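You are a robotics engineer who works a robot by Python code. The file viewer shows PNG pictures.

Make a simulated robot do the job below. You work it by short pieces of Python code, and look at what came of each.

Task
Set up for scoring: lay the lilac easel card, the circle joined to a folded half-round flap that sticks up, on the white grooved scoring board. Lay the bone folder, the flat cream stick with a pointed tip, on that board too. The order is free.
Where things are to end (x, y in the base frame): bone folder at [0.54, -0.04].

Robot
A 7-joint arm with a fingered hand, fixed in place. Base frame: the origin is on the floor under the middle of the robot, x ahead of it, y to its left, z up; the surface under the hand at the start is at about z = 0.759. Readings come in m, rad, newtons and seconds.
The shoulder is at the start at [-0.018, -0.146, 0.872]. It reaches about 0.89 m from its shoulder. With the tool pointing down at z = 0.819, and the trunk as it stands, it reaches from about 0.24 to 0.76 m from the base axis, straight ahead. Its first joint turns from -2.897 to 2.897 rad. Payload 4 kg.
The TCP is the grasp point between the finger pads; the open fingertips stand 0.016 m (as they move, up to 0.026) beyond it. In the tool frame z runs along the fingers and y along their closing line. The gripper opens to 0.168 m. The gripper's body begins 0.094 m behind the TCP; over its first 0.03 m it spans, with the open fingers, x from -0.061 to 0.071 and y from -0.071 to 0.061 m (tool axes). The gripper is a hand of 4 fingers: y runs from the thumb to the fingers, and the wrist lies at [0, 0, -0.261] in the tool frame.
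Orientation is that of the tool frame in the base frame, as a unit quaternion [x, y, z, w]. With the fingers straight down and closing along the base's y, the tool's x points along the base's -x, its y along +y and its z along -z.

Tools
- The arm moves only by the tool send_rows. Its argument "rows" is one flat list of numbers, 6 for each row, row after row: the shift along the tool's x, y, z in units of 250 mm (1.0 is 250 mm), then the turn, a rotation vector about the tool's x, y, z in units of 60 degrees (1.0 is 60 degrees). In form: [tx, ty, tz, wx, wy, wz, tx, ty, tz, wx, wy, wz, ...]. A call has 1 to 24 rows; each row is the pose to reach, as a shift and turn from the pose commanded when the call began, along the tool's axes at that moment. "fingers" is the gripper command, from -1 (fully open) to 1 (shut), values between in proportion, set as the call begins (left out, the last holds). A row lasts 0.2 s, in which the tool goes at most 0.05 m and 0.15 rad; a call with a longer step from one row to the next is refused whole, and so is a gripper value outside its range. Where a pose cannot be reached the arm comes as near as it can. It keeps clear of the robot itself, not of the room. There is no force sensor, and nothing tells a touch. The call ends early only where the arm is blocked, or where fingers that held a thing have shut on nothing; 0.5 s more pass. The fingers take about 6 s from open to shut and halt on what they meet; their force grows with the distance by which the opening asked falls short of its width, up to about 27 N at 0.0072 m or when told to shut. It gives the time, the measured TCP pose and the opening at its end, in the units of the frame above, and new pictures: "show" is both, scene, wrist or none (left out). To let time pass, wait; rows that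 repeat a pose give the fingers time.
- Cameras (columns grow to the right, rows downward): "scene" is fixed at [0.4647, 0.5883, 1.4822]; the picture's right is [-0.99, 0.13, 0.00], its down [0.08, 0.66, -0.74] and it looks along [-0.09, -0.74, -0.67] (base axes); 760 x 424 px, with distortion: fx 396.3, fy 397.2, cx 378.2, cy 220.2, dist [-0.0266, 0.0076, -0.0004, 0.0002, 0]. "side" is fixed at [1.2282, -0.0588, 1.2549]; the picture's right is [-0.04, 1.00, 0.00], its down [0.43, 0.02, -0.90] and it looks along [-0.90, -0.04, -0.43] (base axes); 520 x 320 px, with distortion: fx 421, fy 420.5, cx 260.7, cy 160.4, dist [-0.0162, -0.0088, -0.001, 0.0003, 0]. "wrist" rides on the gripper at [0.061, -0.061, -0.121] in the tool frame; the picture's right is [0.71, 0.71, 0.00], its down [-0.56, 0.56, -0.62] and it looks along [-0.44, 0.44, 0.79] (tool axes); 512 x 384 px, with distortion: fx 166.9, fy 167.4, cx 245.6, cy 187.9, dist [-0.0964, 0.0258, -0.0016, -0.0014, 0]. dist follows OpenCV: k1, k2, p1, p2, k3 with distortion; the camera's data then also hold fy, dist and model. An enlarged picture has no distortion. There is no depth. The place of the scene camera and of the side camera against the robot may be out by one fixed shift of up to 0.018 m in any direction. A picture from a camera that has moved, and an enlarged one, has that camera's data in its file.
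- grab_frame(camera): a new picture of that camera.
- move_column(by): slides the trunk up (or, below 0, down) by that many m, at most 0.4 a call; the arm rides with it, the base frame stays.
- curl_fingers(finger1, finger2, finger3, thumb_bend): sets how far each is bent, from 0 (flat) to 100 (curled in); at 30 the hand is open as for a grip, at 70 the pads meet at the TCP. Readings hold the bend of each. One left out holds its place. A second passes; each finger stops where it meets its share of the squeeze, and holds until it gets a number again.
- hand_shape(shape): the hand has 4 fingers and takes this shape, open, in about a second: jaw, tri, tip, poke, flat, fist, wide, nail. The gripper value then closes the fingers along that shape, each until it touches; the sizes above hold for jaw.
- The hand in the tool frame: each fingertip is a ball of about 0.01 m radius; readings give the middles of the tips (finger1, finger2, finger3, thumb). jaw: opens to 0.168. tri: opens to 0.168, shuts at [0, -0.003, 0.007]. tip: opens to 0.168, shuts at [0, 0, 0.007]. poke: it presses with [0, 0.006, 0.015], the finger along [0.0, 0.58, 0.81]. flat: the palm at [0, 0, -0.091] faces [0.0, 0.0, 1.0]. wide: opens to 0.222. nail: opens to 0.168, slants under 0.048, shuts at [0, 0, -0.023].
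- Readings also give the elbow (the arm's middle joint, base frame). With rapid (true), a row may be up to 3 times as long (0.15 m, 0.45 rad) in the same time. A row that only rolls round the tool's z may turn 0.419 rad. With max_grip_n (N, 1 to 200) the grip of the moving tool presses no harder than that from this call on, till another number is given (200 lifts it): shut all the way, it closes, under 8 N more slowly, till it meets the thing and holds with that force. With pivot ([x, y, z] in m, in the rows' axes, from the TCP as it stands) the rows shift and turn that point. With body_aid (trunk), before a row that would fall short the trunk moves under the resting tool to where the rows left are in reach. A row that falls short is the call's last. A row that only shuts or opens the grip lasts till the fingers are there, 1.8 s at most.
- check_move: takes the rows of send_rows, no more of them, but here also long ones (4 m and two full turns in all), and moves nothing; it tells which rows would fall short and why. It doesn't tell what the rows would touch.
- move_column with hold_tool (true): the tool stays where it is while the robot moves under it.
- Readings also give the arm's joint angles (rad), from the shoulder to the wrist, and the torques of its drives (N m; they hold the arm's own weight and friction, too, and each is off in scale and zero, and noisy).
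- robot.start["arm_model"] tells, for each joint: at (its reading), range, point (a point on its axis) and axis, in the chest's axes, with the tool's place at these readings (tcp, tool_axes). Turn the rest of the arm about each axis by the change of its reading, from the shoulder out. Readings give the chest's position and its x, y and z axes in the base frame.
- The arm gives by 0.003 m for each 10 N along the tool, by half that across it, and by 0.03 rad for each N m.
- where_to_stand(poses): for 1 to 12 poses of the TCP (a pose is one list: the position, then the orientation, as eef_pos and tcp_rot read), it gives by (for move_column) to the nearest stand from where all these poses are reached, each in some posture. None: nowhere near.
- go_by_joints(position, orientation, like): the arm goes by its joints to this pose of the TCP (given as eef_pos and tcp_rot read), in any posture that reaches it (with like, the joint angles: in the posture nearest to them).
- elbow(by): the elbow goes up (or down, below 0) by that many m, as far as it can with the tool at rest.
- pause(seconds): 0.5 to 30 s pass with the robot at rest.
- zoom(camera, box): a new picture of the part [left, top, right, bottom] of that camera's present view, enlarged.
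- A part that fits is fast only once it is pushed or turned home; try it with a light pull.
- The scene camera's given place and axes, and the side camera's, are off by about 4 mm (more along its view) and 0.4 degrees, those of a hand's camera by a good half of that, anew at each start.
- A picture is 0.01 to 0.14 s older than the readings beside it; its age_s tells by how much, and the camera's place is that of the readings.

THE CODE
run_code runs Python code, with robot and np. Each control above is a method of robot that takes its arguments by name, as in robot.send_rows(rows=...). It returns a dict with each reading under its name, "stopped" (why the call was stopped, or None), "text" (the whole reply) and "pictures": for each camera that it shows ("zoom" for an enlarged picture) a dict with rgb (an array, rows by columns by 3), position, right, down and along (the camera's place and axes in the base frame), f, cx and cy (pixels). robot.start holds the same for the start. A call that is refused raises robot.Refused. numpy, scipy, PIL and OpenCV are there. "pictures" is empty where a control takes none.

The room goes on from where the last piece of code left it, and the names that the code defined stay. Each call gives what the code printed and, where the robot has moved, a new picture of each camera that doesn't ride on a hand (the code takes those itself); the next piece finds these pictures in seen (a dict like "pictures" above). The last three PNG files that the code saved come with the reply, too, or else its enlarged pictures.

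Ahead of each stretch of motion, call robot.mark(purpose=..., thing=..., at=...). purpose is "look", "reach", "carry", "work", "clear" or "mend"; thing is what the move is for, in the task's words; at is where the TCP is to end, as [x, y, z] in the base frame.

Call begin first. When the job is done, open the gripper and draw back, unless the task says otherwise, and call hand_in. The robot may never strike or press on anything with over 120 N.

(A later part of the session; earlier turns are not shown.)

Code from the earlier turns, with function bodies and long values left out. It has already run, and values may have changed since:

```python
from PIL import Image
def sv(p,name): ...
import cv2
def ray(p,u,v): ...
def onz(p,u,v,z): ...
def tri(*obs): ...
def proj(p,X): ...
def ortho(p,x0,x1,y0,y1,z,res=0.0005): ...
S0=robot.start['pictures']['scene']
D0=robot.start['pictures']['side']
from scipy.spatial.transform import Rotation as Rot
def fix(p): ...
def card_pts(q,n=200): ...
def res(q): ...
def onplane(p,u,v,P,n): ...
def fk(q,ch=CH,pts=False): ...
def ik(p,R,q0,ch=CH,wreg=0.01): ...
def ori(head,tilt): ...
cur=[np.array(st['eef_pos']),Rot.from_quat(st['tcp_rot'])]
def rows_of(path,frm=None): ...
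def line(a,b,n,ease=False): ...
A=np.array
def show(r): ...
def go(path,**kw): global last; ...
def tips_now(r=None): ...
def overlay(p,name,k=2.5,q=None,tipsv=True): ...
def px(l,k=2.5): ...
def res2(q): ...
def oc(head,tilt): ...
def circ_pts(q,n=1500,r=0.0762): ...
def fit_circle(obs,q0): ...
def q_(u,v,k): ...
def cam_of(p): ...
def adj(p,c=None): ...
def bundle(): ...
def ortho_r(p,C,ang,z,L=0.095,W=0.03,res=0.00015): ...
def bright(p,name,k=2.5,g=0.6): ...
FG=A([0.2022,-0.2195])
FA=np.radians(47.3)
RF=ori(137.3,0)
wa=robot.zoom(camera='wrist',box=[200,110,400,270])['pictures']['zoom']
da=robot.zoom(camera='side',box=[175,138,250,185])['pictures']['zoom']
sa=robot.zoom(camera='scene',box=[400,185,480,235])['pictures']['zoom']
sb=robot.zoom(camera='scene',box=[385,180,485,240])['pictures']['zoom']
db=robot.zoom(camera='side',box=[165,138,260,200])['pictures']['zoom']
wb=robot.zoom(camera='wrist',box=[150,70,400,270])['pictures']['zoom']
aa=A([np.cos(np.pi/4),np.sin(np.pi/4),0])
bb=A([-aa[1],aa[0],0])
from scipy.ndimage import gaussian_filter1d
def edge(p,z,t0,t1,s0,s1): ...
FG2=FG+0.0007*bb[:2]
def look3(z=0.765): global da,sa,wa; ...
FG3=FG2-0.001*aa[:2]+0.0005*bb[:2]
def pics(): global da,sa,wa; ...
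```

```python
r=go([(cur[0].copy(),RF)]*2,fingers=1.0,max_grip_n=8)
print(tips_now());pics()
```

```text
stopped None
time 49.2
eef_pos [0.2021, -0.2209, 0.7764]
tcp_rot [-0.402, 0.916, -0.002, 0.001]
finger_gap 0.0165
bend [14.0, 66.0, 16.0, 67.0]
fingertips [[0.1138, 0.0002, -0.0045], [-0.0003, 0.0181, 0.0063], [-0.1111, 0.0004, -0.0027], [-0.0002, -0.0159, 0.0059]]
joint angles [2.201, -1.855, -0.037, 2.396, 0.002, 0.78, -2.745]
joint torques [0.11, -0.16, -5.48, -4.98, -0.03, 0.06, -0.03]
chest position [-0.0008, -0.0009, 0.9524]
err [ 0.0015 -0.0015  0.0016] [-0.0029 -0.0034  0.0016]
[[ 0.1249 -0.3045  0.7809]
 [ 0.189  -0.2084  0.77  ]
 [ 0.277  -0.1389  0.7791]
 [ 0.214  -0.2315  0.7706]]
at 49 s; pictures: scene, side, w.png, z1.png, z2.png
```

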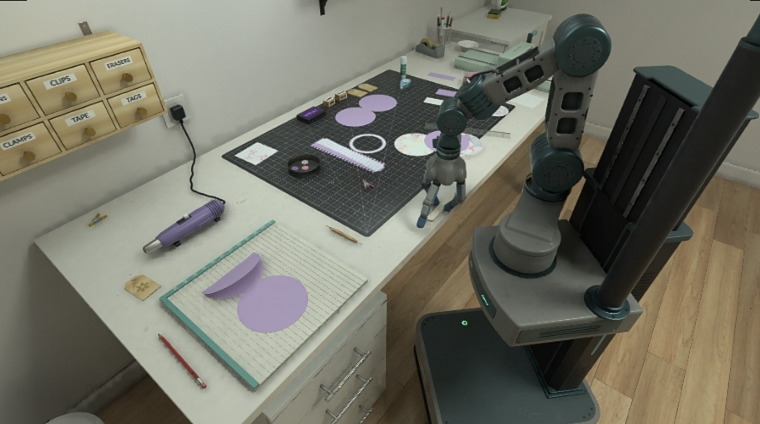

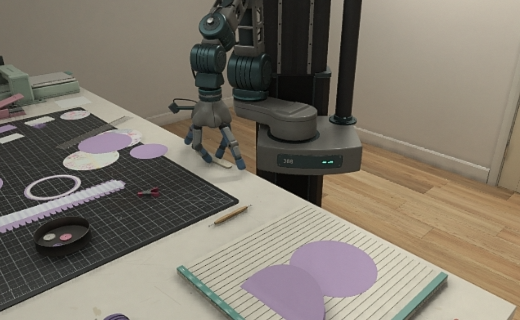

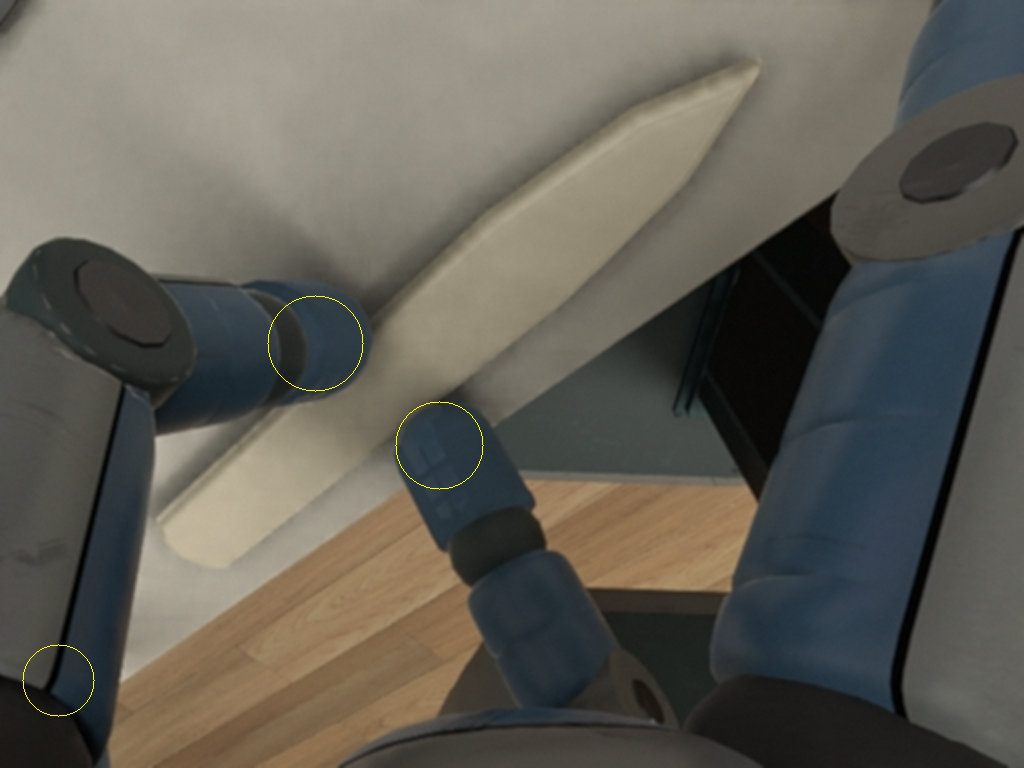

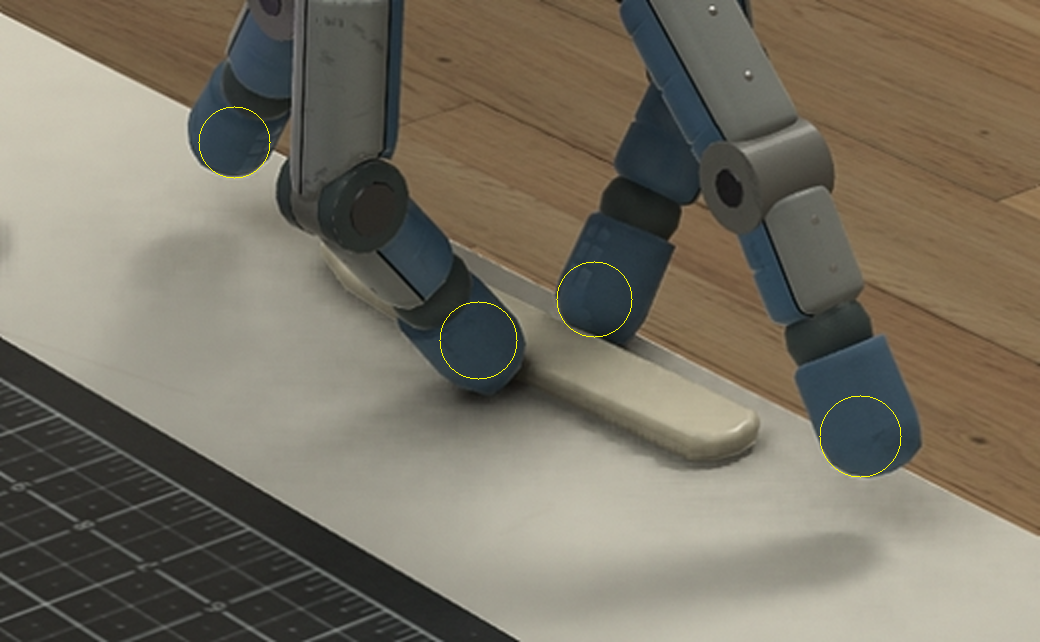

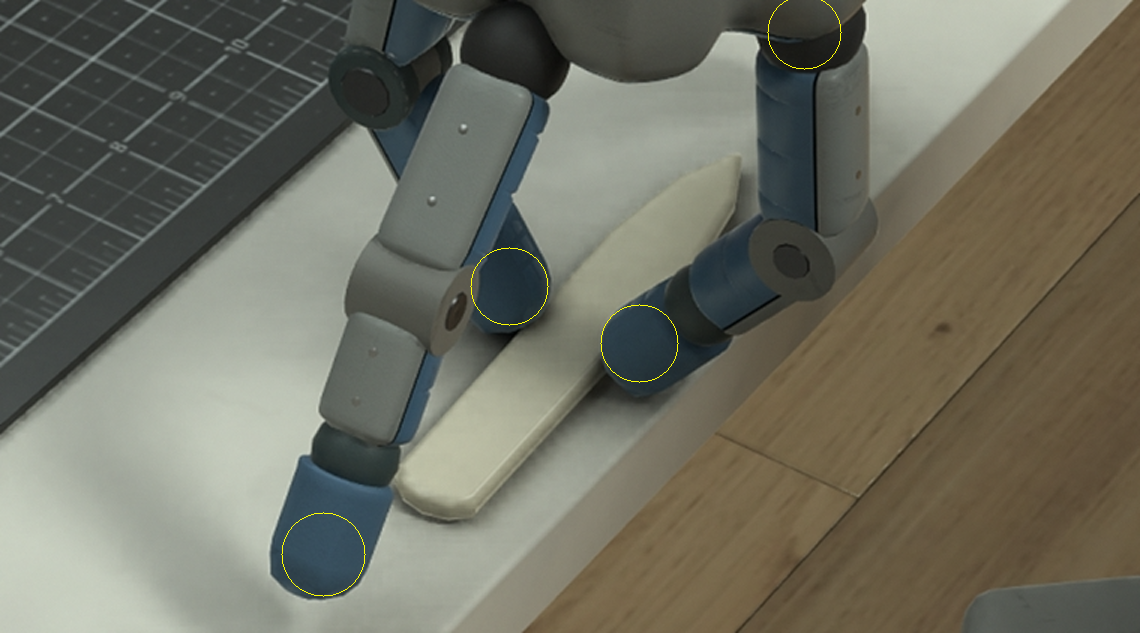

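```python
robot.mark(purpose='carry',thing='bone folder',at=[0.54,-0.04,0.785])
r=go([(A([*FG3,z]),RF) for z in (0.778,0.783,0.789)])
print(tips_now());pics()
```

```text
time: 50.5
eef_pos: [0.2009, -0.2205, 0.7881]
tcp_rot: [-0.402, 0.916, -0.002, 0.0]
finger_gap: 0.0011
shape: tip
bend: [4.0, 69.0, 5.0, 70.0]
fingertips: [[0.1234, -0.0006, -0.0135], [0.0002, 0.0109, 0.0061], [-0.1236, -0.0002, -0.0123], [0.0, -0.0086, 0.0069]]
joint angles: [2.197, -1.852, -0.075, 2.384, 0.003, 0.831, -2.747]
joint torques: [0.11, -0.3, -6.66, -6.26, -0.04, 0.06, 0.0]
elbow: [-0.0217, -0.1419, 1.2156]
joints allow a turn about the tool's z of: [1.047, -0.175]
trunk travel left (down, up): [-0.436, 0.154]
chest position: [-0.0007, -0.001, 0.9524]
chest axes: [[1.0, 0.0, 0.0001], [0.0, 1.0, 0.0], [-0.0001, 0.0, 1.0]]
stopped in row 3: the held thing left the tool; the commanded pose is now the measured one
stopped stopped in row 3: the held thing left the tool; the commanded pose is now the measured one
time 50.5
eef_pos [0.2009, -0.2205, 0.7881]
tcp_rot [-0.402, 0.916, -0.002, 0.0]
finger_gap 0.0011
bend [4.0, 69.0, 5.0, 70.0]
fingertips [[0.1234, -0.0006, -0.0135], [0.0002, 0.0109, 0.0061], [-0.1236, -0.0002, -0.0123], [0.0, -0.0086, 0.0069]]
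joint angles [2.197, -1.852, -0.075, 2.384, 0.003, 0.831, -2.747]
joint torques [0.11, -0.3, -6.66, -6.26, -0.04, 0.06, 0.0]
chest position [-0.0007, -0.001, 0.9524]
err [ 0.0003 -0.0011 -0.0009] [-0.0037 -0.0016  0.0016]
[[ 0.1178 -0.3117  0.8018]
 [ 0.1928 -0.2133  0.782 ]
 [ 0.2847 -0.1296  0.8002]
 [ 0.2072 -0.2263  0.7812]]
at 50 s; pictures: scene, side, w.png, z1.png, z2.png
```

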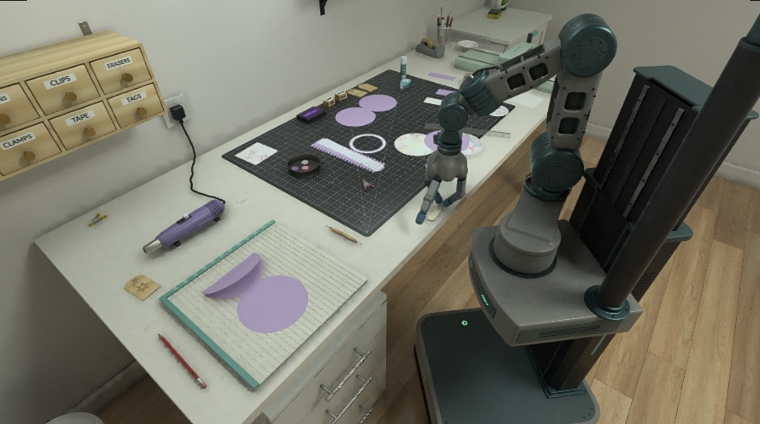

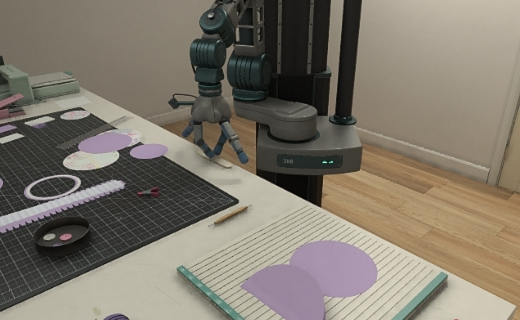

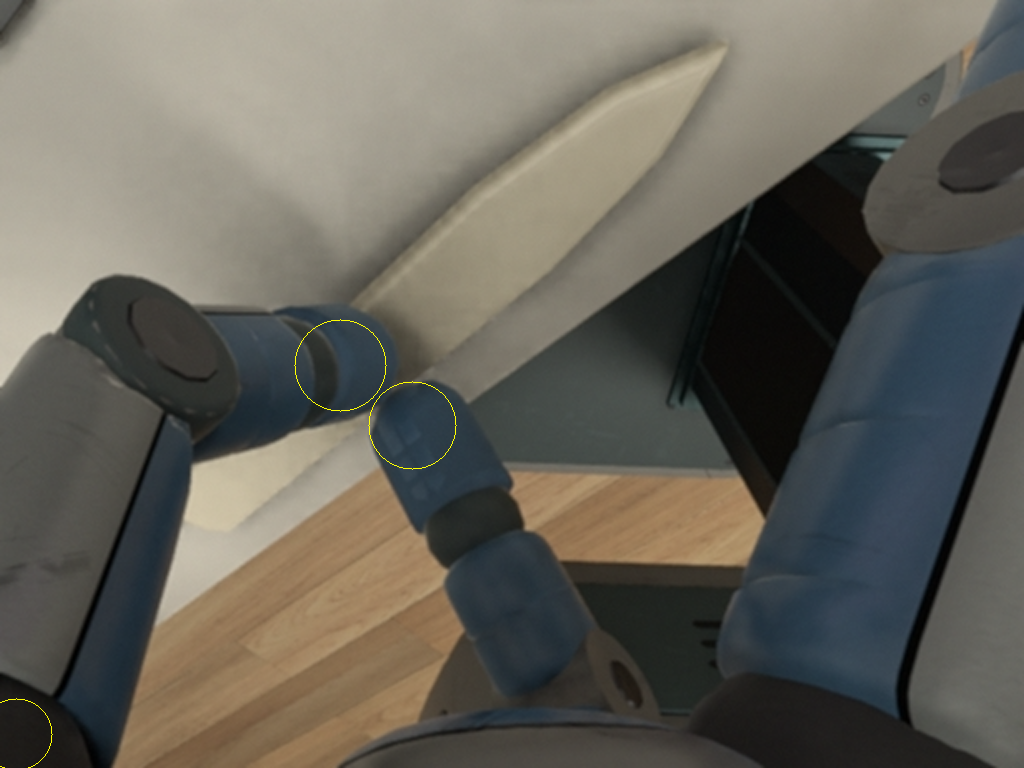

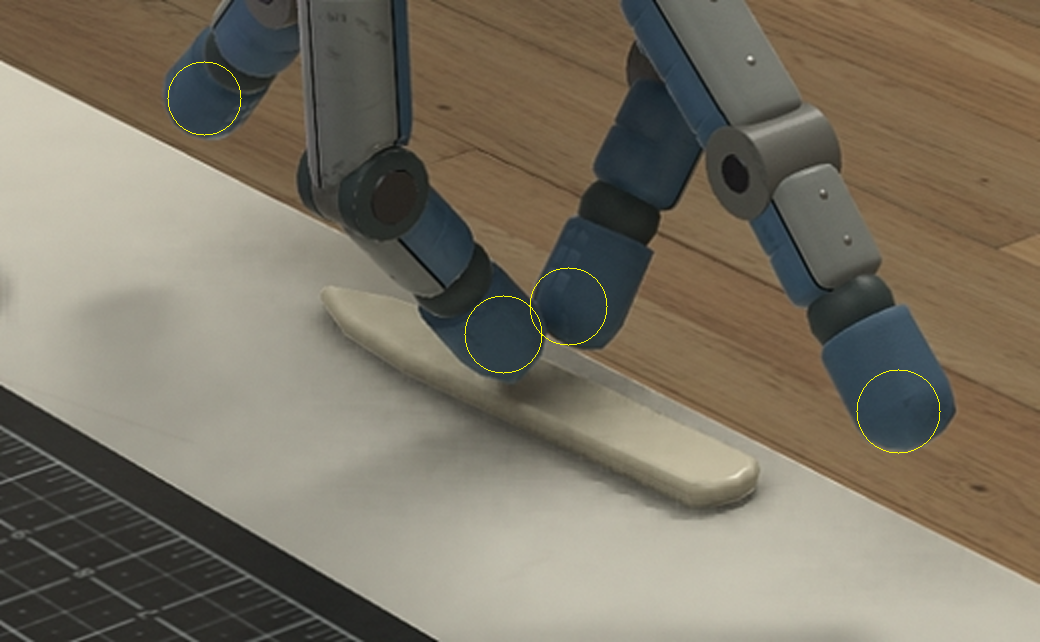

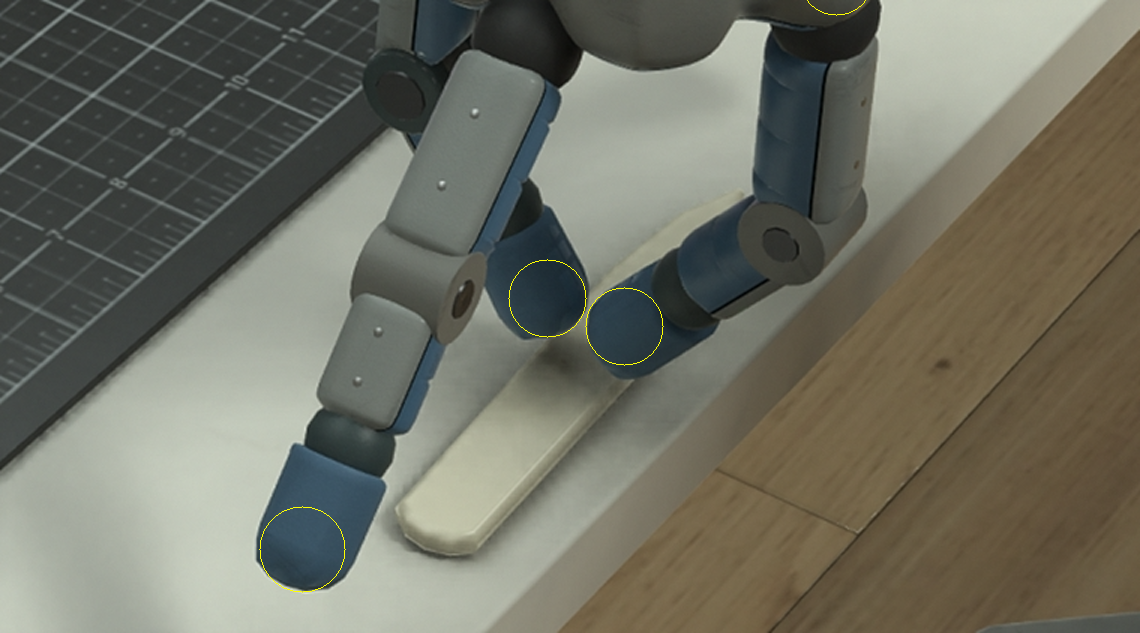

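```python
look3(0.766)
def clear_of_table(P,R,tipx=(0.1236,-0.0125)):
    out=[]
    for sg in (1,-1):
        k=A([sg*0.084,0,-0.055]);t=A([sg*tipx[0],0,tipx[1]])
        X=R.apply(k+(t-k)*np.linspace(0,1,30)[:,None])+P
        d=(X[:,:2]-FG)@bb[:2]-0.0277;h=X[:,2]-0.759
        out.append(np.where((d>0)|(h>0),np.hypot(np.maximum(d,0),np.maximum(h,0)),np.maximum(d,h)).min()-0.011)
    return A(out)
for head in (116,114,113,112):
    for be in (6,8):
        R=ori(head,0)*Rot.from_euler('y',-be,degrees=True);P=A([*FG3,0.759])-R.apply([0,0,-0.0135])
        print(head,be,P,clear_of_table(P,R),clear_of_table(P,R,(0.112,-0.0035)),robot.check_move(rows=rows_of([(P+[0,0,0.06],R),(P,R)]))['text'].split('\n')[0])
```

```text
116 6 [ 0.2019 -0.2187  0.7456] [-0.0012  0.0009] [-0.0046 -0.0092] every row is in reach
116 8 [ 0.2023 -0.2185  0.7456] [-0.0021  0.0052] [-0.005  -0.0053] every row is in reach
114 6 [ 0.2019 -0.2188  0.7456] [0.0023 0.0009] [-0.0013 -0.0092] every row is in reach
114 8 [ 0.2024 -0.2186  0.7456] [0.0014 0.0052] [-0.0018 -0.0053] every row is in reach
113 6 [ 0.2019 -0.2188  0.7456] [0.004  0.0009] [ 0.0004 -0.0092] every row is in reach
113 8 [ 0.2024 -0.2186  0.7456] [0.0031 0.0052] [-0.0001 -0.0053] every row is in reach
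112 6 [ 0.202  -0.2188  0.7456] [0.0057 0.0009] [ 0.0019 -0.0092] every row is in reach
112 8 [ 0.2024 -0.2187  0.7456] [0.0047 0.0052] [ 0.0015 -0.0053] every row is in reach
at 50 s; pictures: scene, side, o1.png
```

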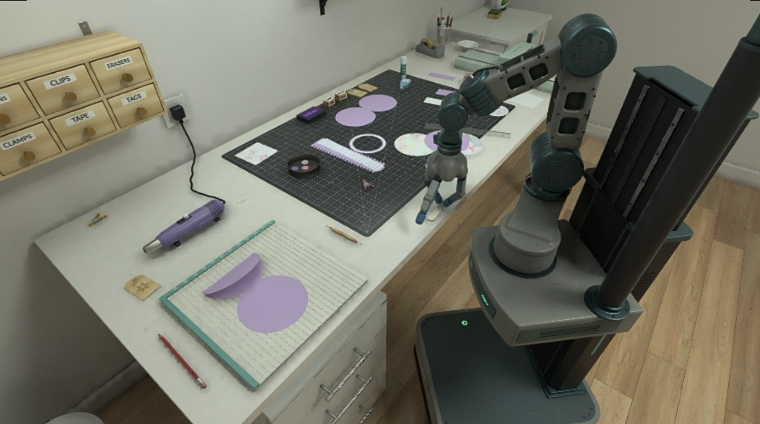

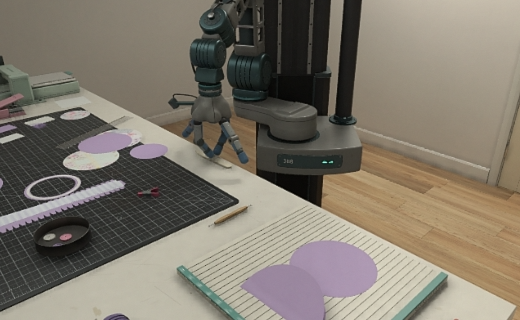

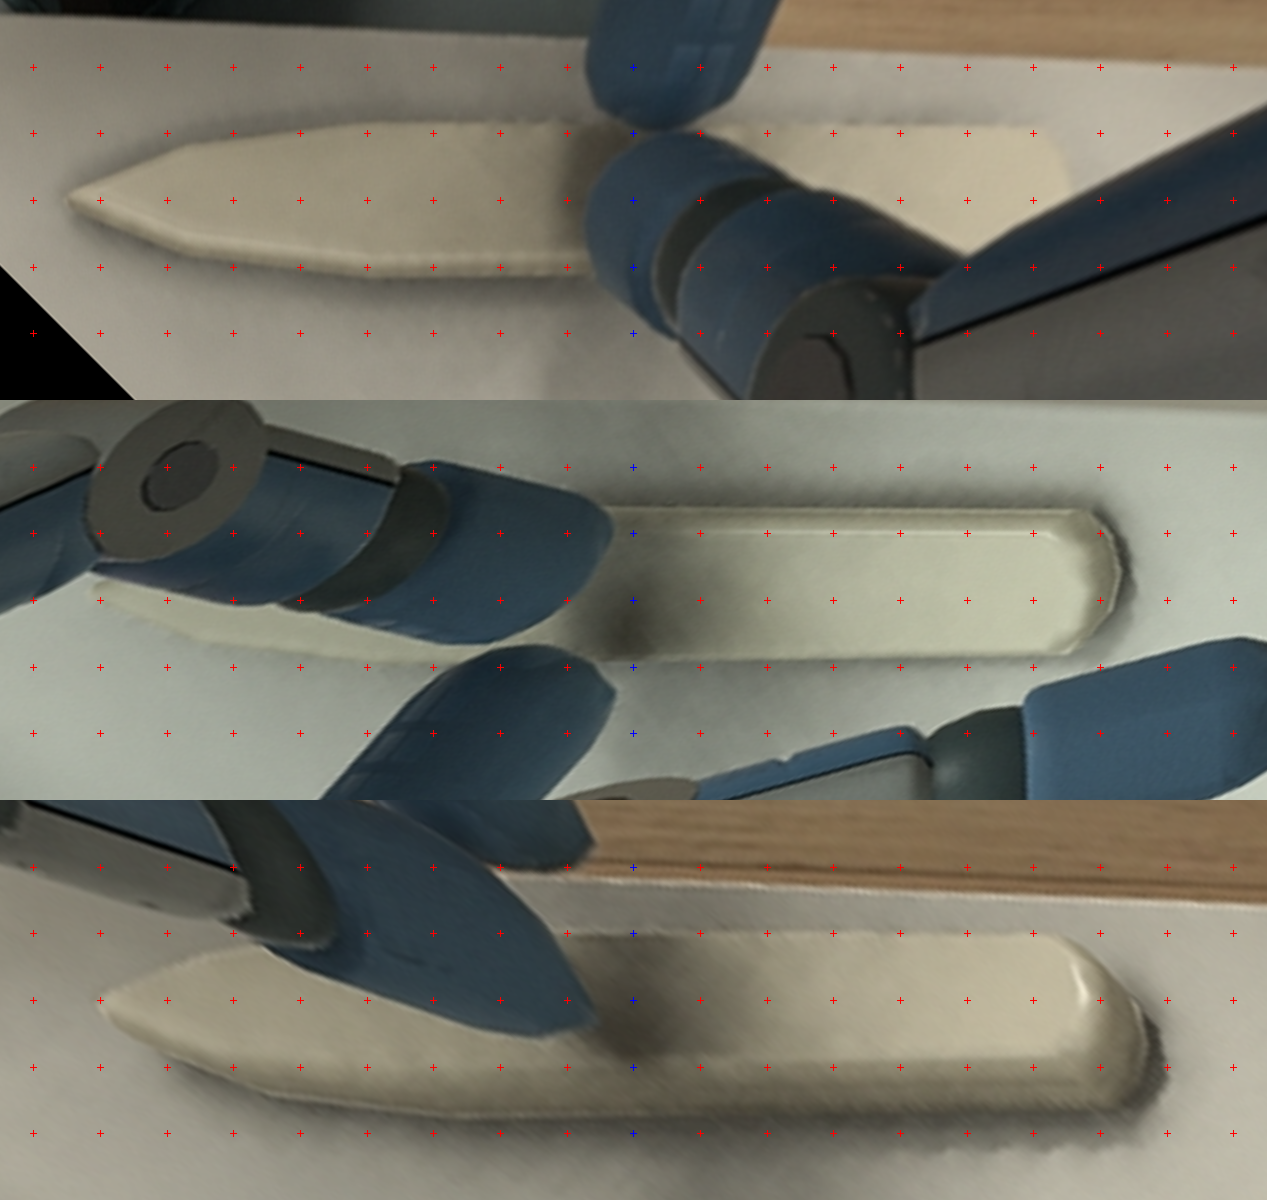

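```python
RN=ori(113,0)*Rot.from_euler('y',-8,degrees=True);PN=A([*FG3,0.759])-RN.apply([0,0,-0.0135])
robot.mark(purpose='mend',thing='bone folder',at=[float(x) for x in PN])
r=go(line(cur,(A([*PN[:2],0.803]),RN),4))
show(robot.hand_shape(shape='nail'))
r=go(line(cur,(A([*PN[:2],0.797]),RN),20),fingers=1-2*0.038/0.168,max_grip_n=5)
print(tips_now());look3(0.766)
```

```text
time: 51.9
eef_pos: [0.2005, -0.2193, 0.8012]
tcp_rot: [-0.235, 0.97, 0.013, 0.056]
finger_gap: 0.0
shape: tip
bend: [15.0, 70.0, 16.0, 70.0]
fingertips: [[0.1124, -0.0001, -0.0033], [-0.0001, 0.0088, 0.0066], [-0.1114, 0.0005, -0.003], [0.0, -0.006, 0.0054]]
joint angles: [2.272, -1.782, -0.127, 2.393, -0.134, 0.803, -2.435]
joint torques: [0.07, -0.38, -6.11, -6.56, -0.13, -0.07, -0.03]
elbow: [-0.0458, -0.1266, 1.2176]
joints allow a turn about the tool's z of: [0.0, -0.524]
trunk travel left (down, up): [-0.436, 0.154]
chest position: [-0.0009, -0.0009, 0.9524]
chest axes: [[1.0, 0.0, 0.0003], [0.0, 1.0, -0.0001], [-0.0003, 0.0001, 1.0]]
stopped in row 4: the arm was blocked (arm near the robot's body); the commanded pose is now the measured one
stopped stopped in row 4: the arm was blocked (arm near the robot's body); the commanded pose is now the measured one
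time 51.9
eef_pos [0.2005, -0.2193, 0.8012]
tcp_rot [-0.235, 0.97, 0.013, 0.056]
finger_gap 0.0
bend [15.0, 70.0, 16.0, 70.0]
fingertips [[0.1124, -0.0001, -0.0033], [-0.0001, 0.0088, 0.0066], [-0.1114, 0.0005, -0.003], [0.0, -0.006, 0.0054]]
joint angles [2.272, -1.782, -0.127, 2.393, -0.134, 0.803, -2.435]
joint torques [0.07, -0.38, -6.11, -6.56, -0.13, -0.07, -0.03]
chest position [-0.0009, -0.0009, 0.9524]
err [-0.0019 -0.0007 -0.0018] [-0.0114  0.0218  0.0739]
stopped None
time 52.8
eef_pos [0.2007, -0.2194, 0.8012]
tcp_rot [-0.235, 0.97, 0.013, 0.056]
finger_gap 0.1682
bend [5.0, 32.0, 5.0, 30.0]
fingertips [[0.1238, 0.0002, -0.0133], [-0.0003, 0.0885, 0.0094], [-0.1231, 0.0005, -0.0125], [0.0004, -0.093, 0.008]]
joint angles [2.272, -1.784, -0.127, 2.393, -0.134, 0.803, -2.435]
joint torques [-0.17, -0.13, -6.18, -6.6, -0.16, -0.1, 0.01]
chest position [-0.0007, -0.001, 0.9524]
stopped None
time 57.1
eef_pos [0.2027, -0.2197, 0.7983]
tcp_rot [-0.2, 0.977, 0.011, 0.068]
finger_gap 0.0377
bend [5.0, 67.0, 4.0, 45.0]
fingertips [[0.1238, 0.0002, -0.0133], [0.0002, 0.0279, -0.0237], [-0.1238, 0.0003, -0.013], [0.0003, -0.0292, -0.0235]]
joint angles [2.279, -1.784, -0.129, 2.417, -0.145, 0.759, -2.367]
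joint torques [-0.4, -0.36, -6.38, -6.46, -0.15, -0.14, 0.03]
chest position [-0.0006, -0.0011, 0.9524]
err [ 0.0003 -0.0011  0.0013] [-0.006  -0.0006  0.002 ]
[[ 0.0882 -0.2684  0.7945]
 [ 0.1885 -0.1953  0.8216]
 [ 0.3137 -0.1718  0.8282]
 [ 0.2109 -0.2478  0.8217]]
at 57 s; pictures: scene, side, o1.png
```

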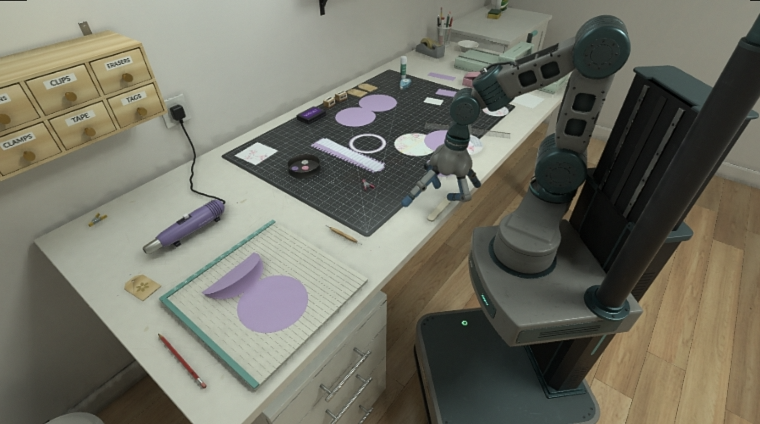

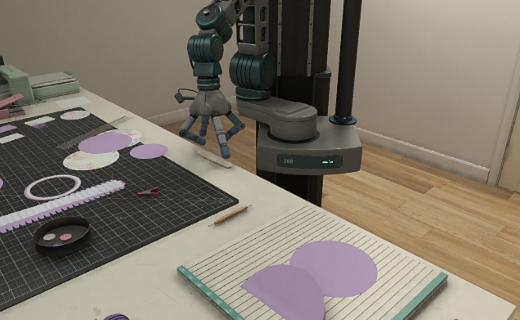

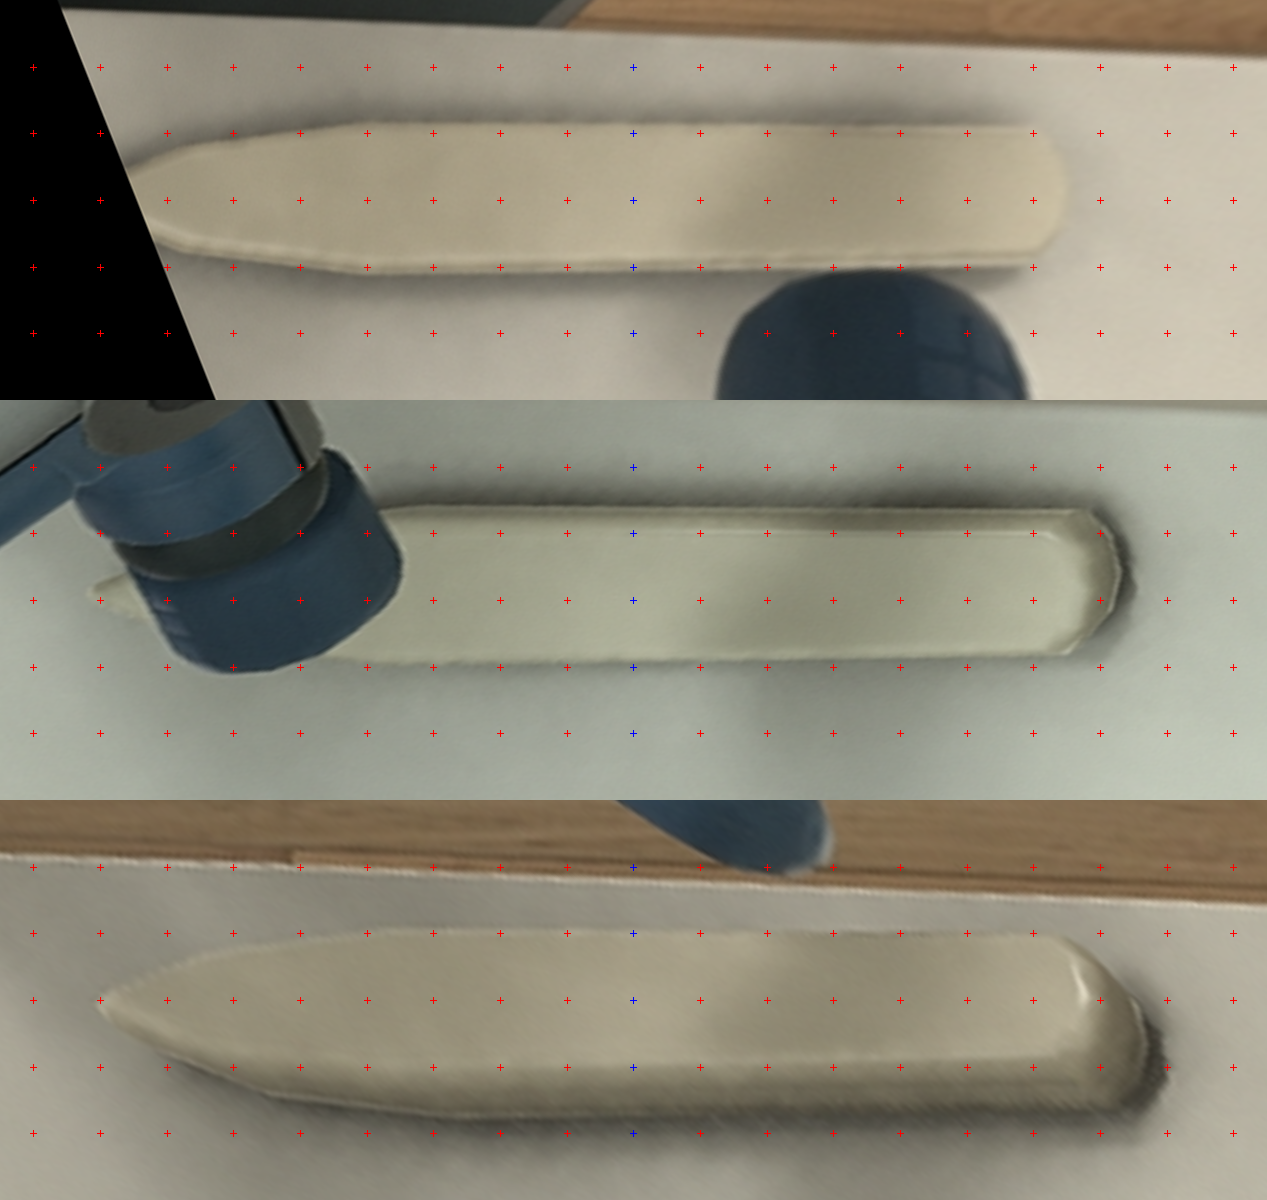

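```python
path=[(A([*PN[:2],z]),RN) for z in (0.789,0.779,0.769,0.761,0.755,0.751,0.748,0.746)]
t=robot.check_move(rows=rows_of(path))['text'];print(t)
if t.startswith('every'):
    robot.mark(purpose='reach',thing='bone folder',at=[float(x) for x in PN])
    r=go(path);print(tips_now());pics()
```

```text
every row is in reach
fingertips at the last pose, as now bent (base frame): [[0.088, -0.268, 0.742], [0.189, -0.195, 0.769], [0.314, -0.172, 0.777], [0.211, -0.247, 0.769]]
stopped None
time 58.9
eef_pos [0.2015, -0.2191, 0.7478]
tcp_rot [-0.2, 0.977, 0.011, 0.068]
finger_gap 0.0377
bend [5.0, 68.0, 4.0, 45.0]
fingertips [[0.1238, 0.0002, -0.0133], [0.0002, 0.0279, -0.0237], [-0.1238, 0.0003, -0.013], [0.0003, -0.0292, -0.0235]]
joint angles [2.244, -1.756, -0.002, 2.505, -0.122, 0.545, -2.396]
joint torques [0.16, 0.44, -6.22, -5.26, -0.16, -0.12, -0.07]
chest position [-0.0007, -0.001, 0.9524]
err [-0.0009 -0.0005  0.0018] [-0.006  -0.0006  0.002 ]
[[ 0.087  -0.2678  0.744 ]
 [ 0.1873 -0.1947  0.7711]
 [ 0.3125 -0.1712  0.7777]
 [ 0.2097 -0.2472  0.7712]]
at 59 s; pictures: scene, side, w.png, z1.png, z2.png
```

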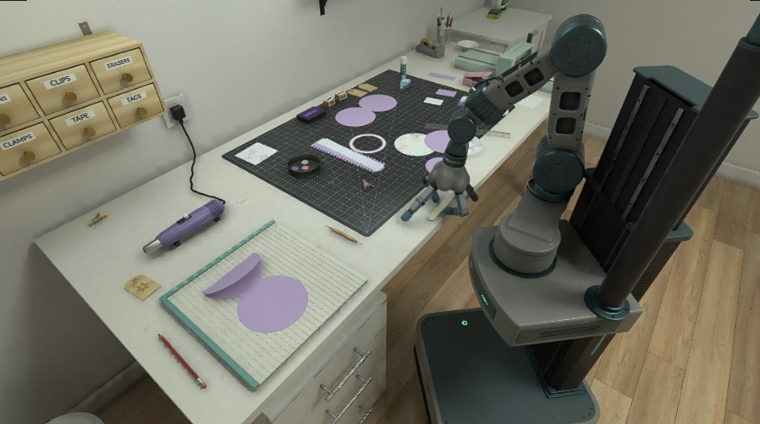

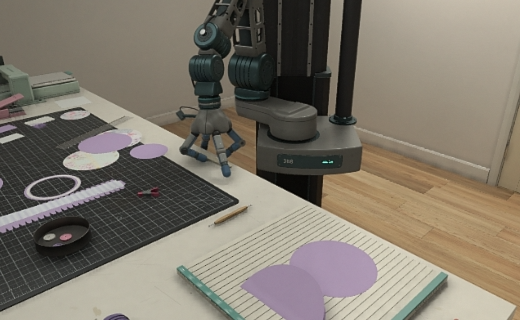

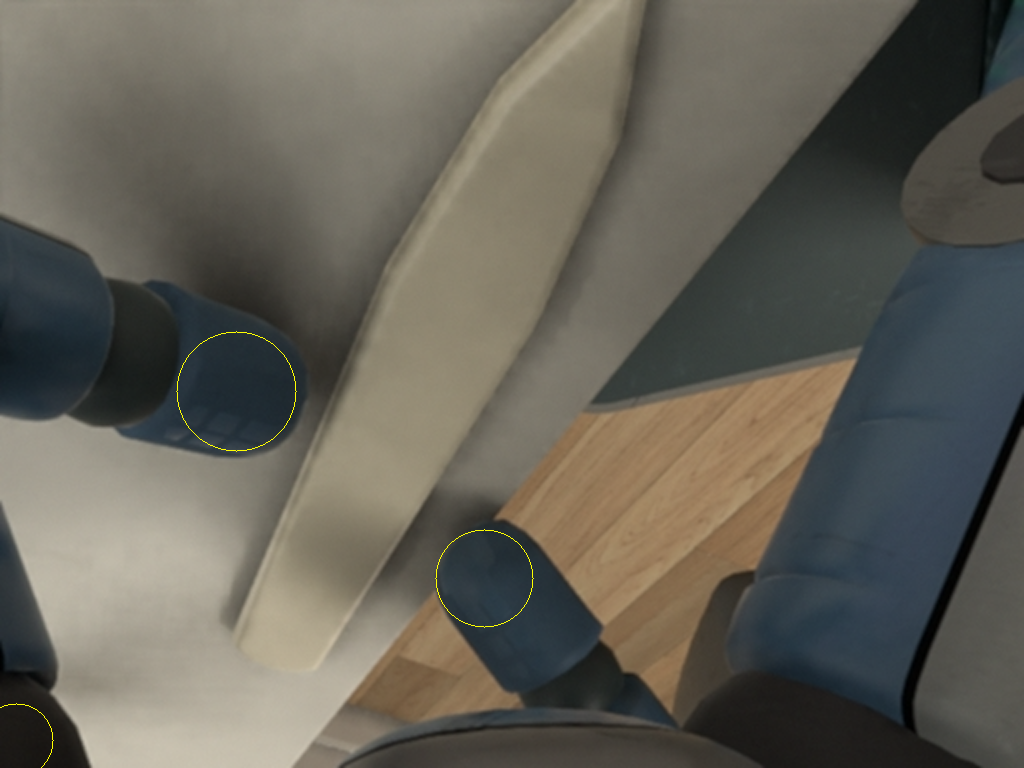

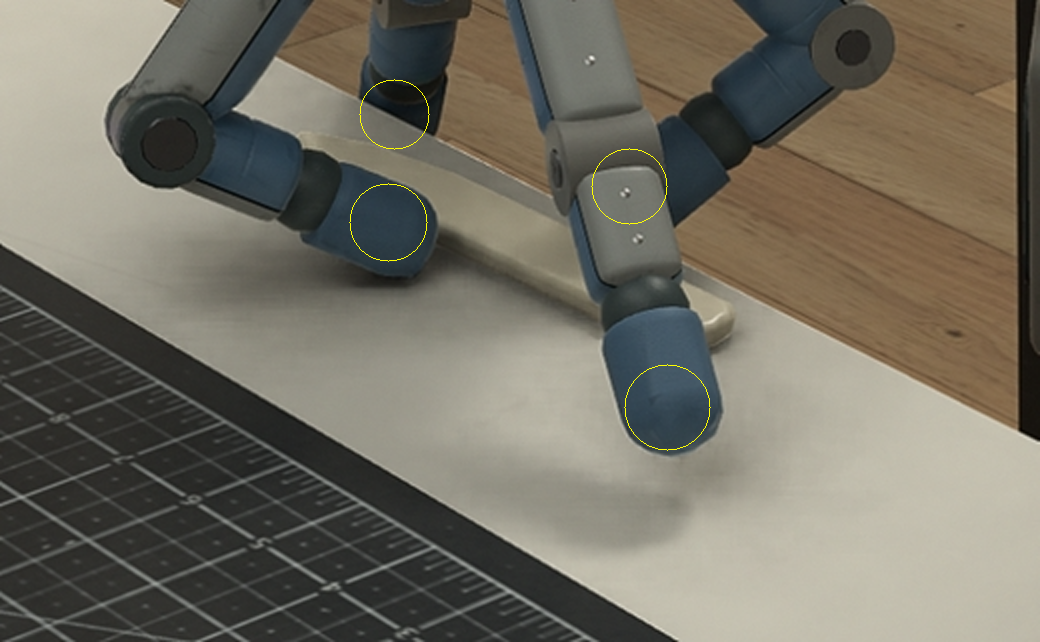

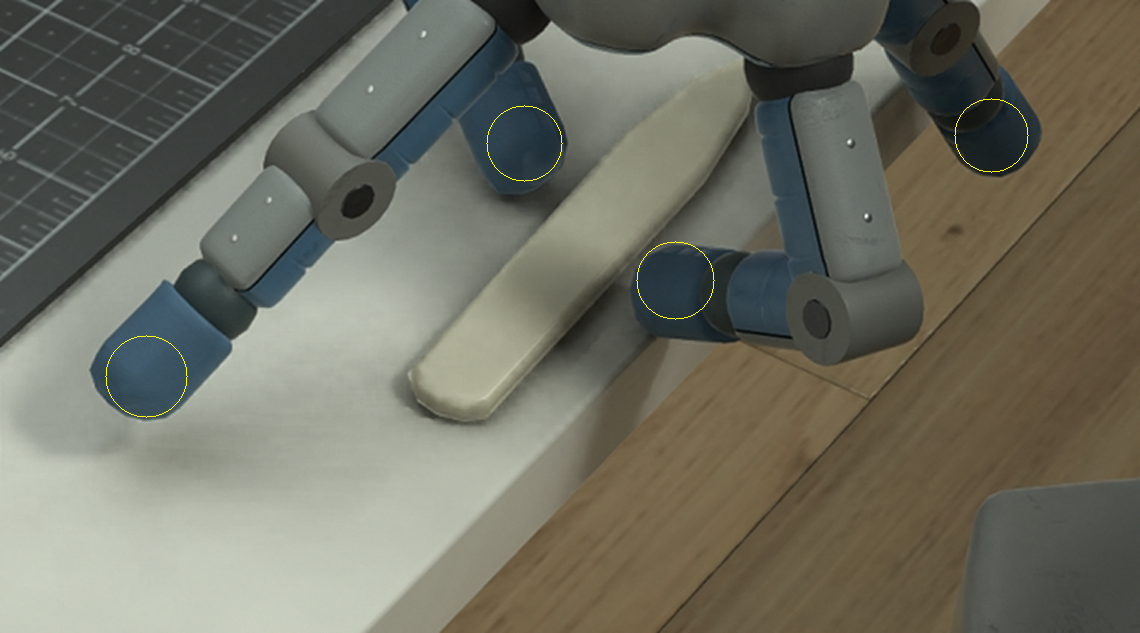

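```python
PG=A([*PN[:2],0.7435])
r=go([(PG,RN)]*5,fingers=1-2*0.0125/0.168,max_grip_n=5)
print(tips_now());pics()
```

```text
stopped None
time 60.5
eef_pos [0.2016, -0.2183, 0.7473]
tcp_rot [-0.198, 0.977, 0.011, 0.073]
finger_gap 0.0218
bend [20.0, 74.0, 14.0, 50.0]
fingertips [[0.1062, -0.0001, 0.001], [0.0002, 0.0196, -0.0249], [-0.1137, 0.0006, -0.0031], [-0.0007, -0.0202, -0.0242]]
joint angles [2.248, -1.752, 0.002, 2.51, -0.129, 0.531, -2.396]
joint torques [-0.39, 0.48, -5.43, -5.46, 0.09, -0.07, -0.16]
chest position [-0.0009, -0.0009, 0.9524]
err [-0.0008  0.0003  0.0038] [-0.0037 -0.0103 -0.002 ]
[[ 0.105  -0.2593  0.7307]
 [ 0.1904 -0.2016  0.7718]
 [ 0.3045 -0.1741  0.7671]
 [ 0.2067 -0.2379  0.7715]]
at 61 s; pictures: scene, side, w.png, z1.png, z2.png
```

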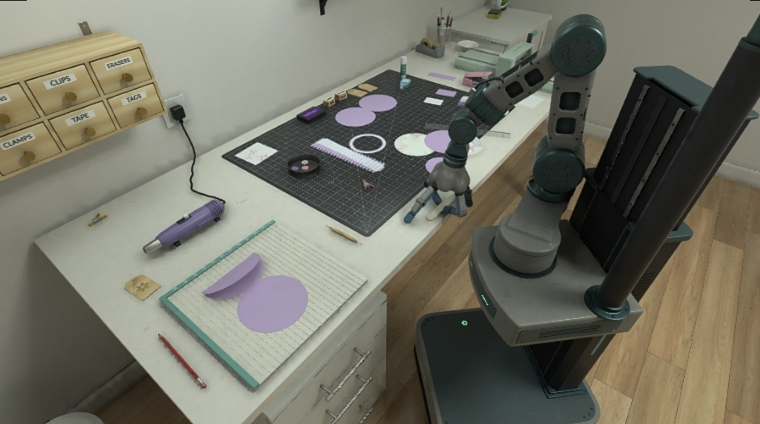

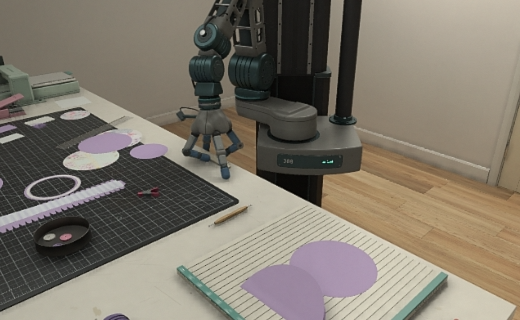

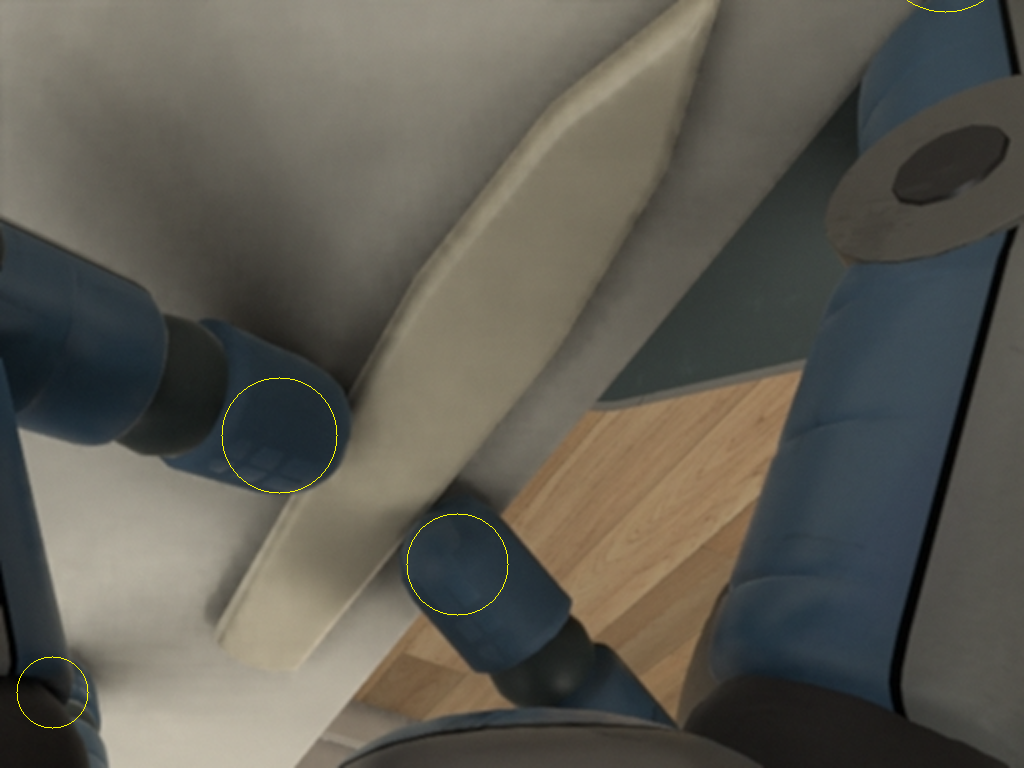

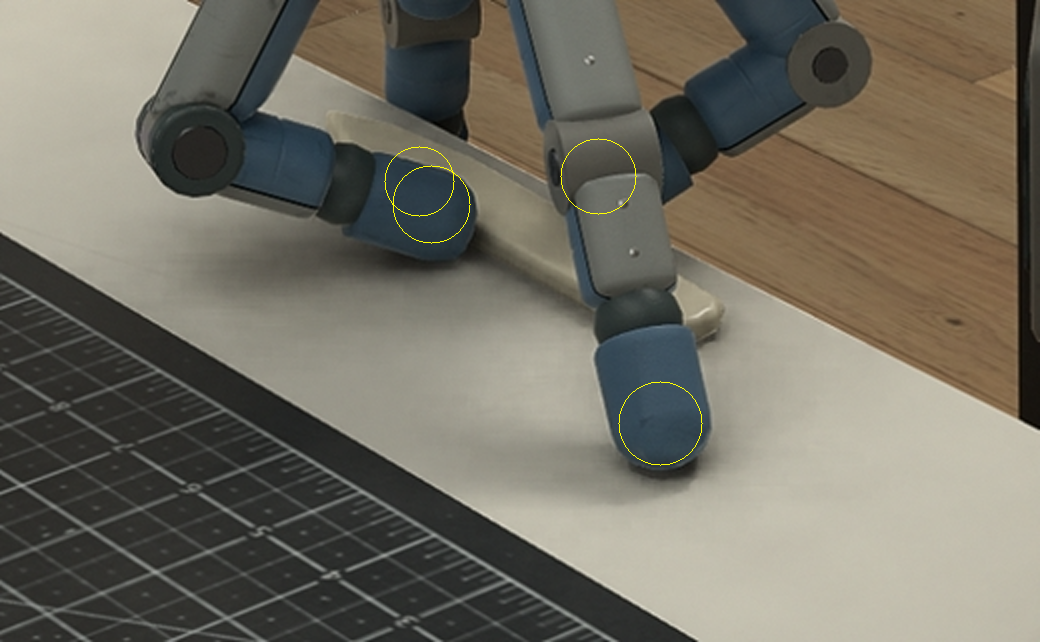

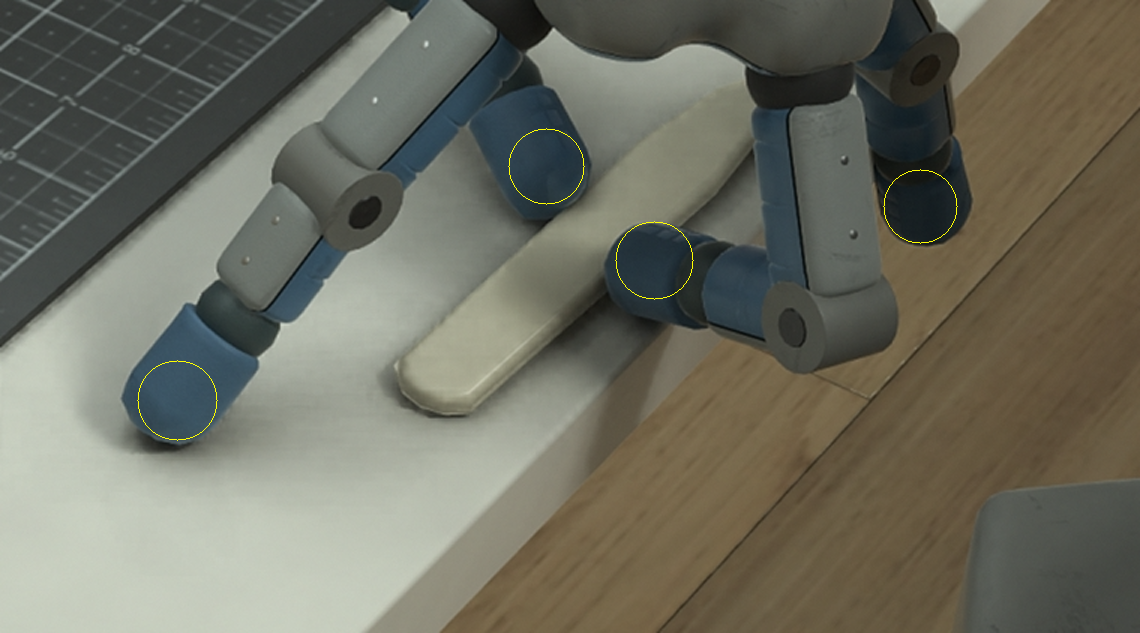

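```python
robot.mark(purpose='carry',thing='bone folder',at=[0.54,-0.04,0.76])
path=[(PG+[0,0,dz]+bb*o,RN) for dz,o in ((0.005,0.0005),(0.012,0.0015),(0.020,0.002))]
r=go(path)
print(tips_now());pics()
```

```text
time: 61.9
eef_pos: [0.1998, -0.219, 0.7637]
tcp_rot: [-0.199, 0.978, 0.013, 0.067]
finger_gap: 0.014
shape: nail
bend: [6.0, 75.0, 5.0, 53.0]
fingertips: [[0.1233, 0.0007, -0.0128], [0.0004, 0.0157, -0.0244], [-0.1231, 0.0005, -0.0116], [-0.0002, -0.016, -0.024]]
joint angles: [2.244, -1.754, -0.061, 2.491, -0.131, 0.62, -2.382]
joint torques: [0.1, -0.1, -5.97, -5.91, -0.23, -0.03, -0.04]
elbow: [-0.0277, -0.1395, 1.217]
joints allow a turn about the tool's z of: [0.524, -0.524]
trunk travel left (down, up): [-0.436, 0.154]
chest position: [-0.0007, -0.0011, 0.9524]
chest axes: [[1.0, 0.0, 0.0001], [0.0, 1.0, 0.0001], [-0.0001, -0.0001, 1.0]]
stopped in row 3: the held thing left the tool; the commanded pose is now the measured one
stopped stopped in row 3: the held thing left the tool; the commanded pose is now the measured one
time 61.9
eef_pos [0.1998, -0.219, 0.7637]
tcp_rot [-0.199, 0.978, 0.013, 0.067]
finger_gap 0.014
bend [6.0, 75.0, 5.0, 53.0]
fingertips [[0.1233, 0.0007, -0.0128], [0.0004, 0.0157, -0.0244], [-0.1231, 0.0005, -0.0116], [-0.0002, -0.016, -0.024]]
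joint angles [2.244, -1.754, -0.061, 2.491, -0.131, 0.62, -2.382]
joint torques [0.1, -0.1, -5.97, -5.91, -0.23, -0.03, -0.04]
chest position [-0.0007, -0.0011, 0.9524]
err [-0.0012 -0.0018  0.0002] [-0.0023  0.0023 -0.    ]
[[ 0.0855 -0.2668  0.7596]
 [ 0.1902 -0.206   0.7878]
 [ 0.3104 -0.1715  0.7919]
 [ 0.2032 -0.2349  0.7875]]
at 62 s; pictures: scene, side, w.png, z1.png, z2.png
```

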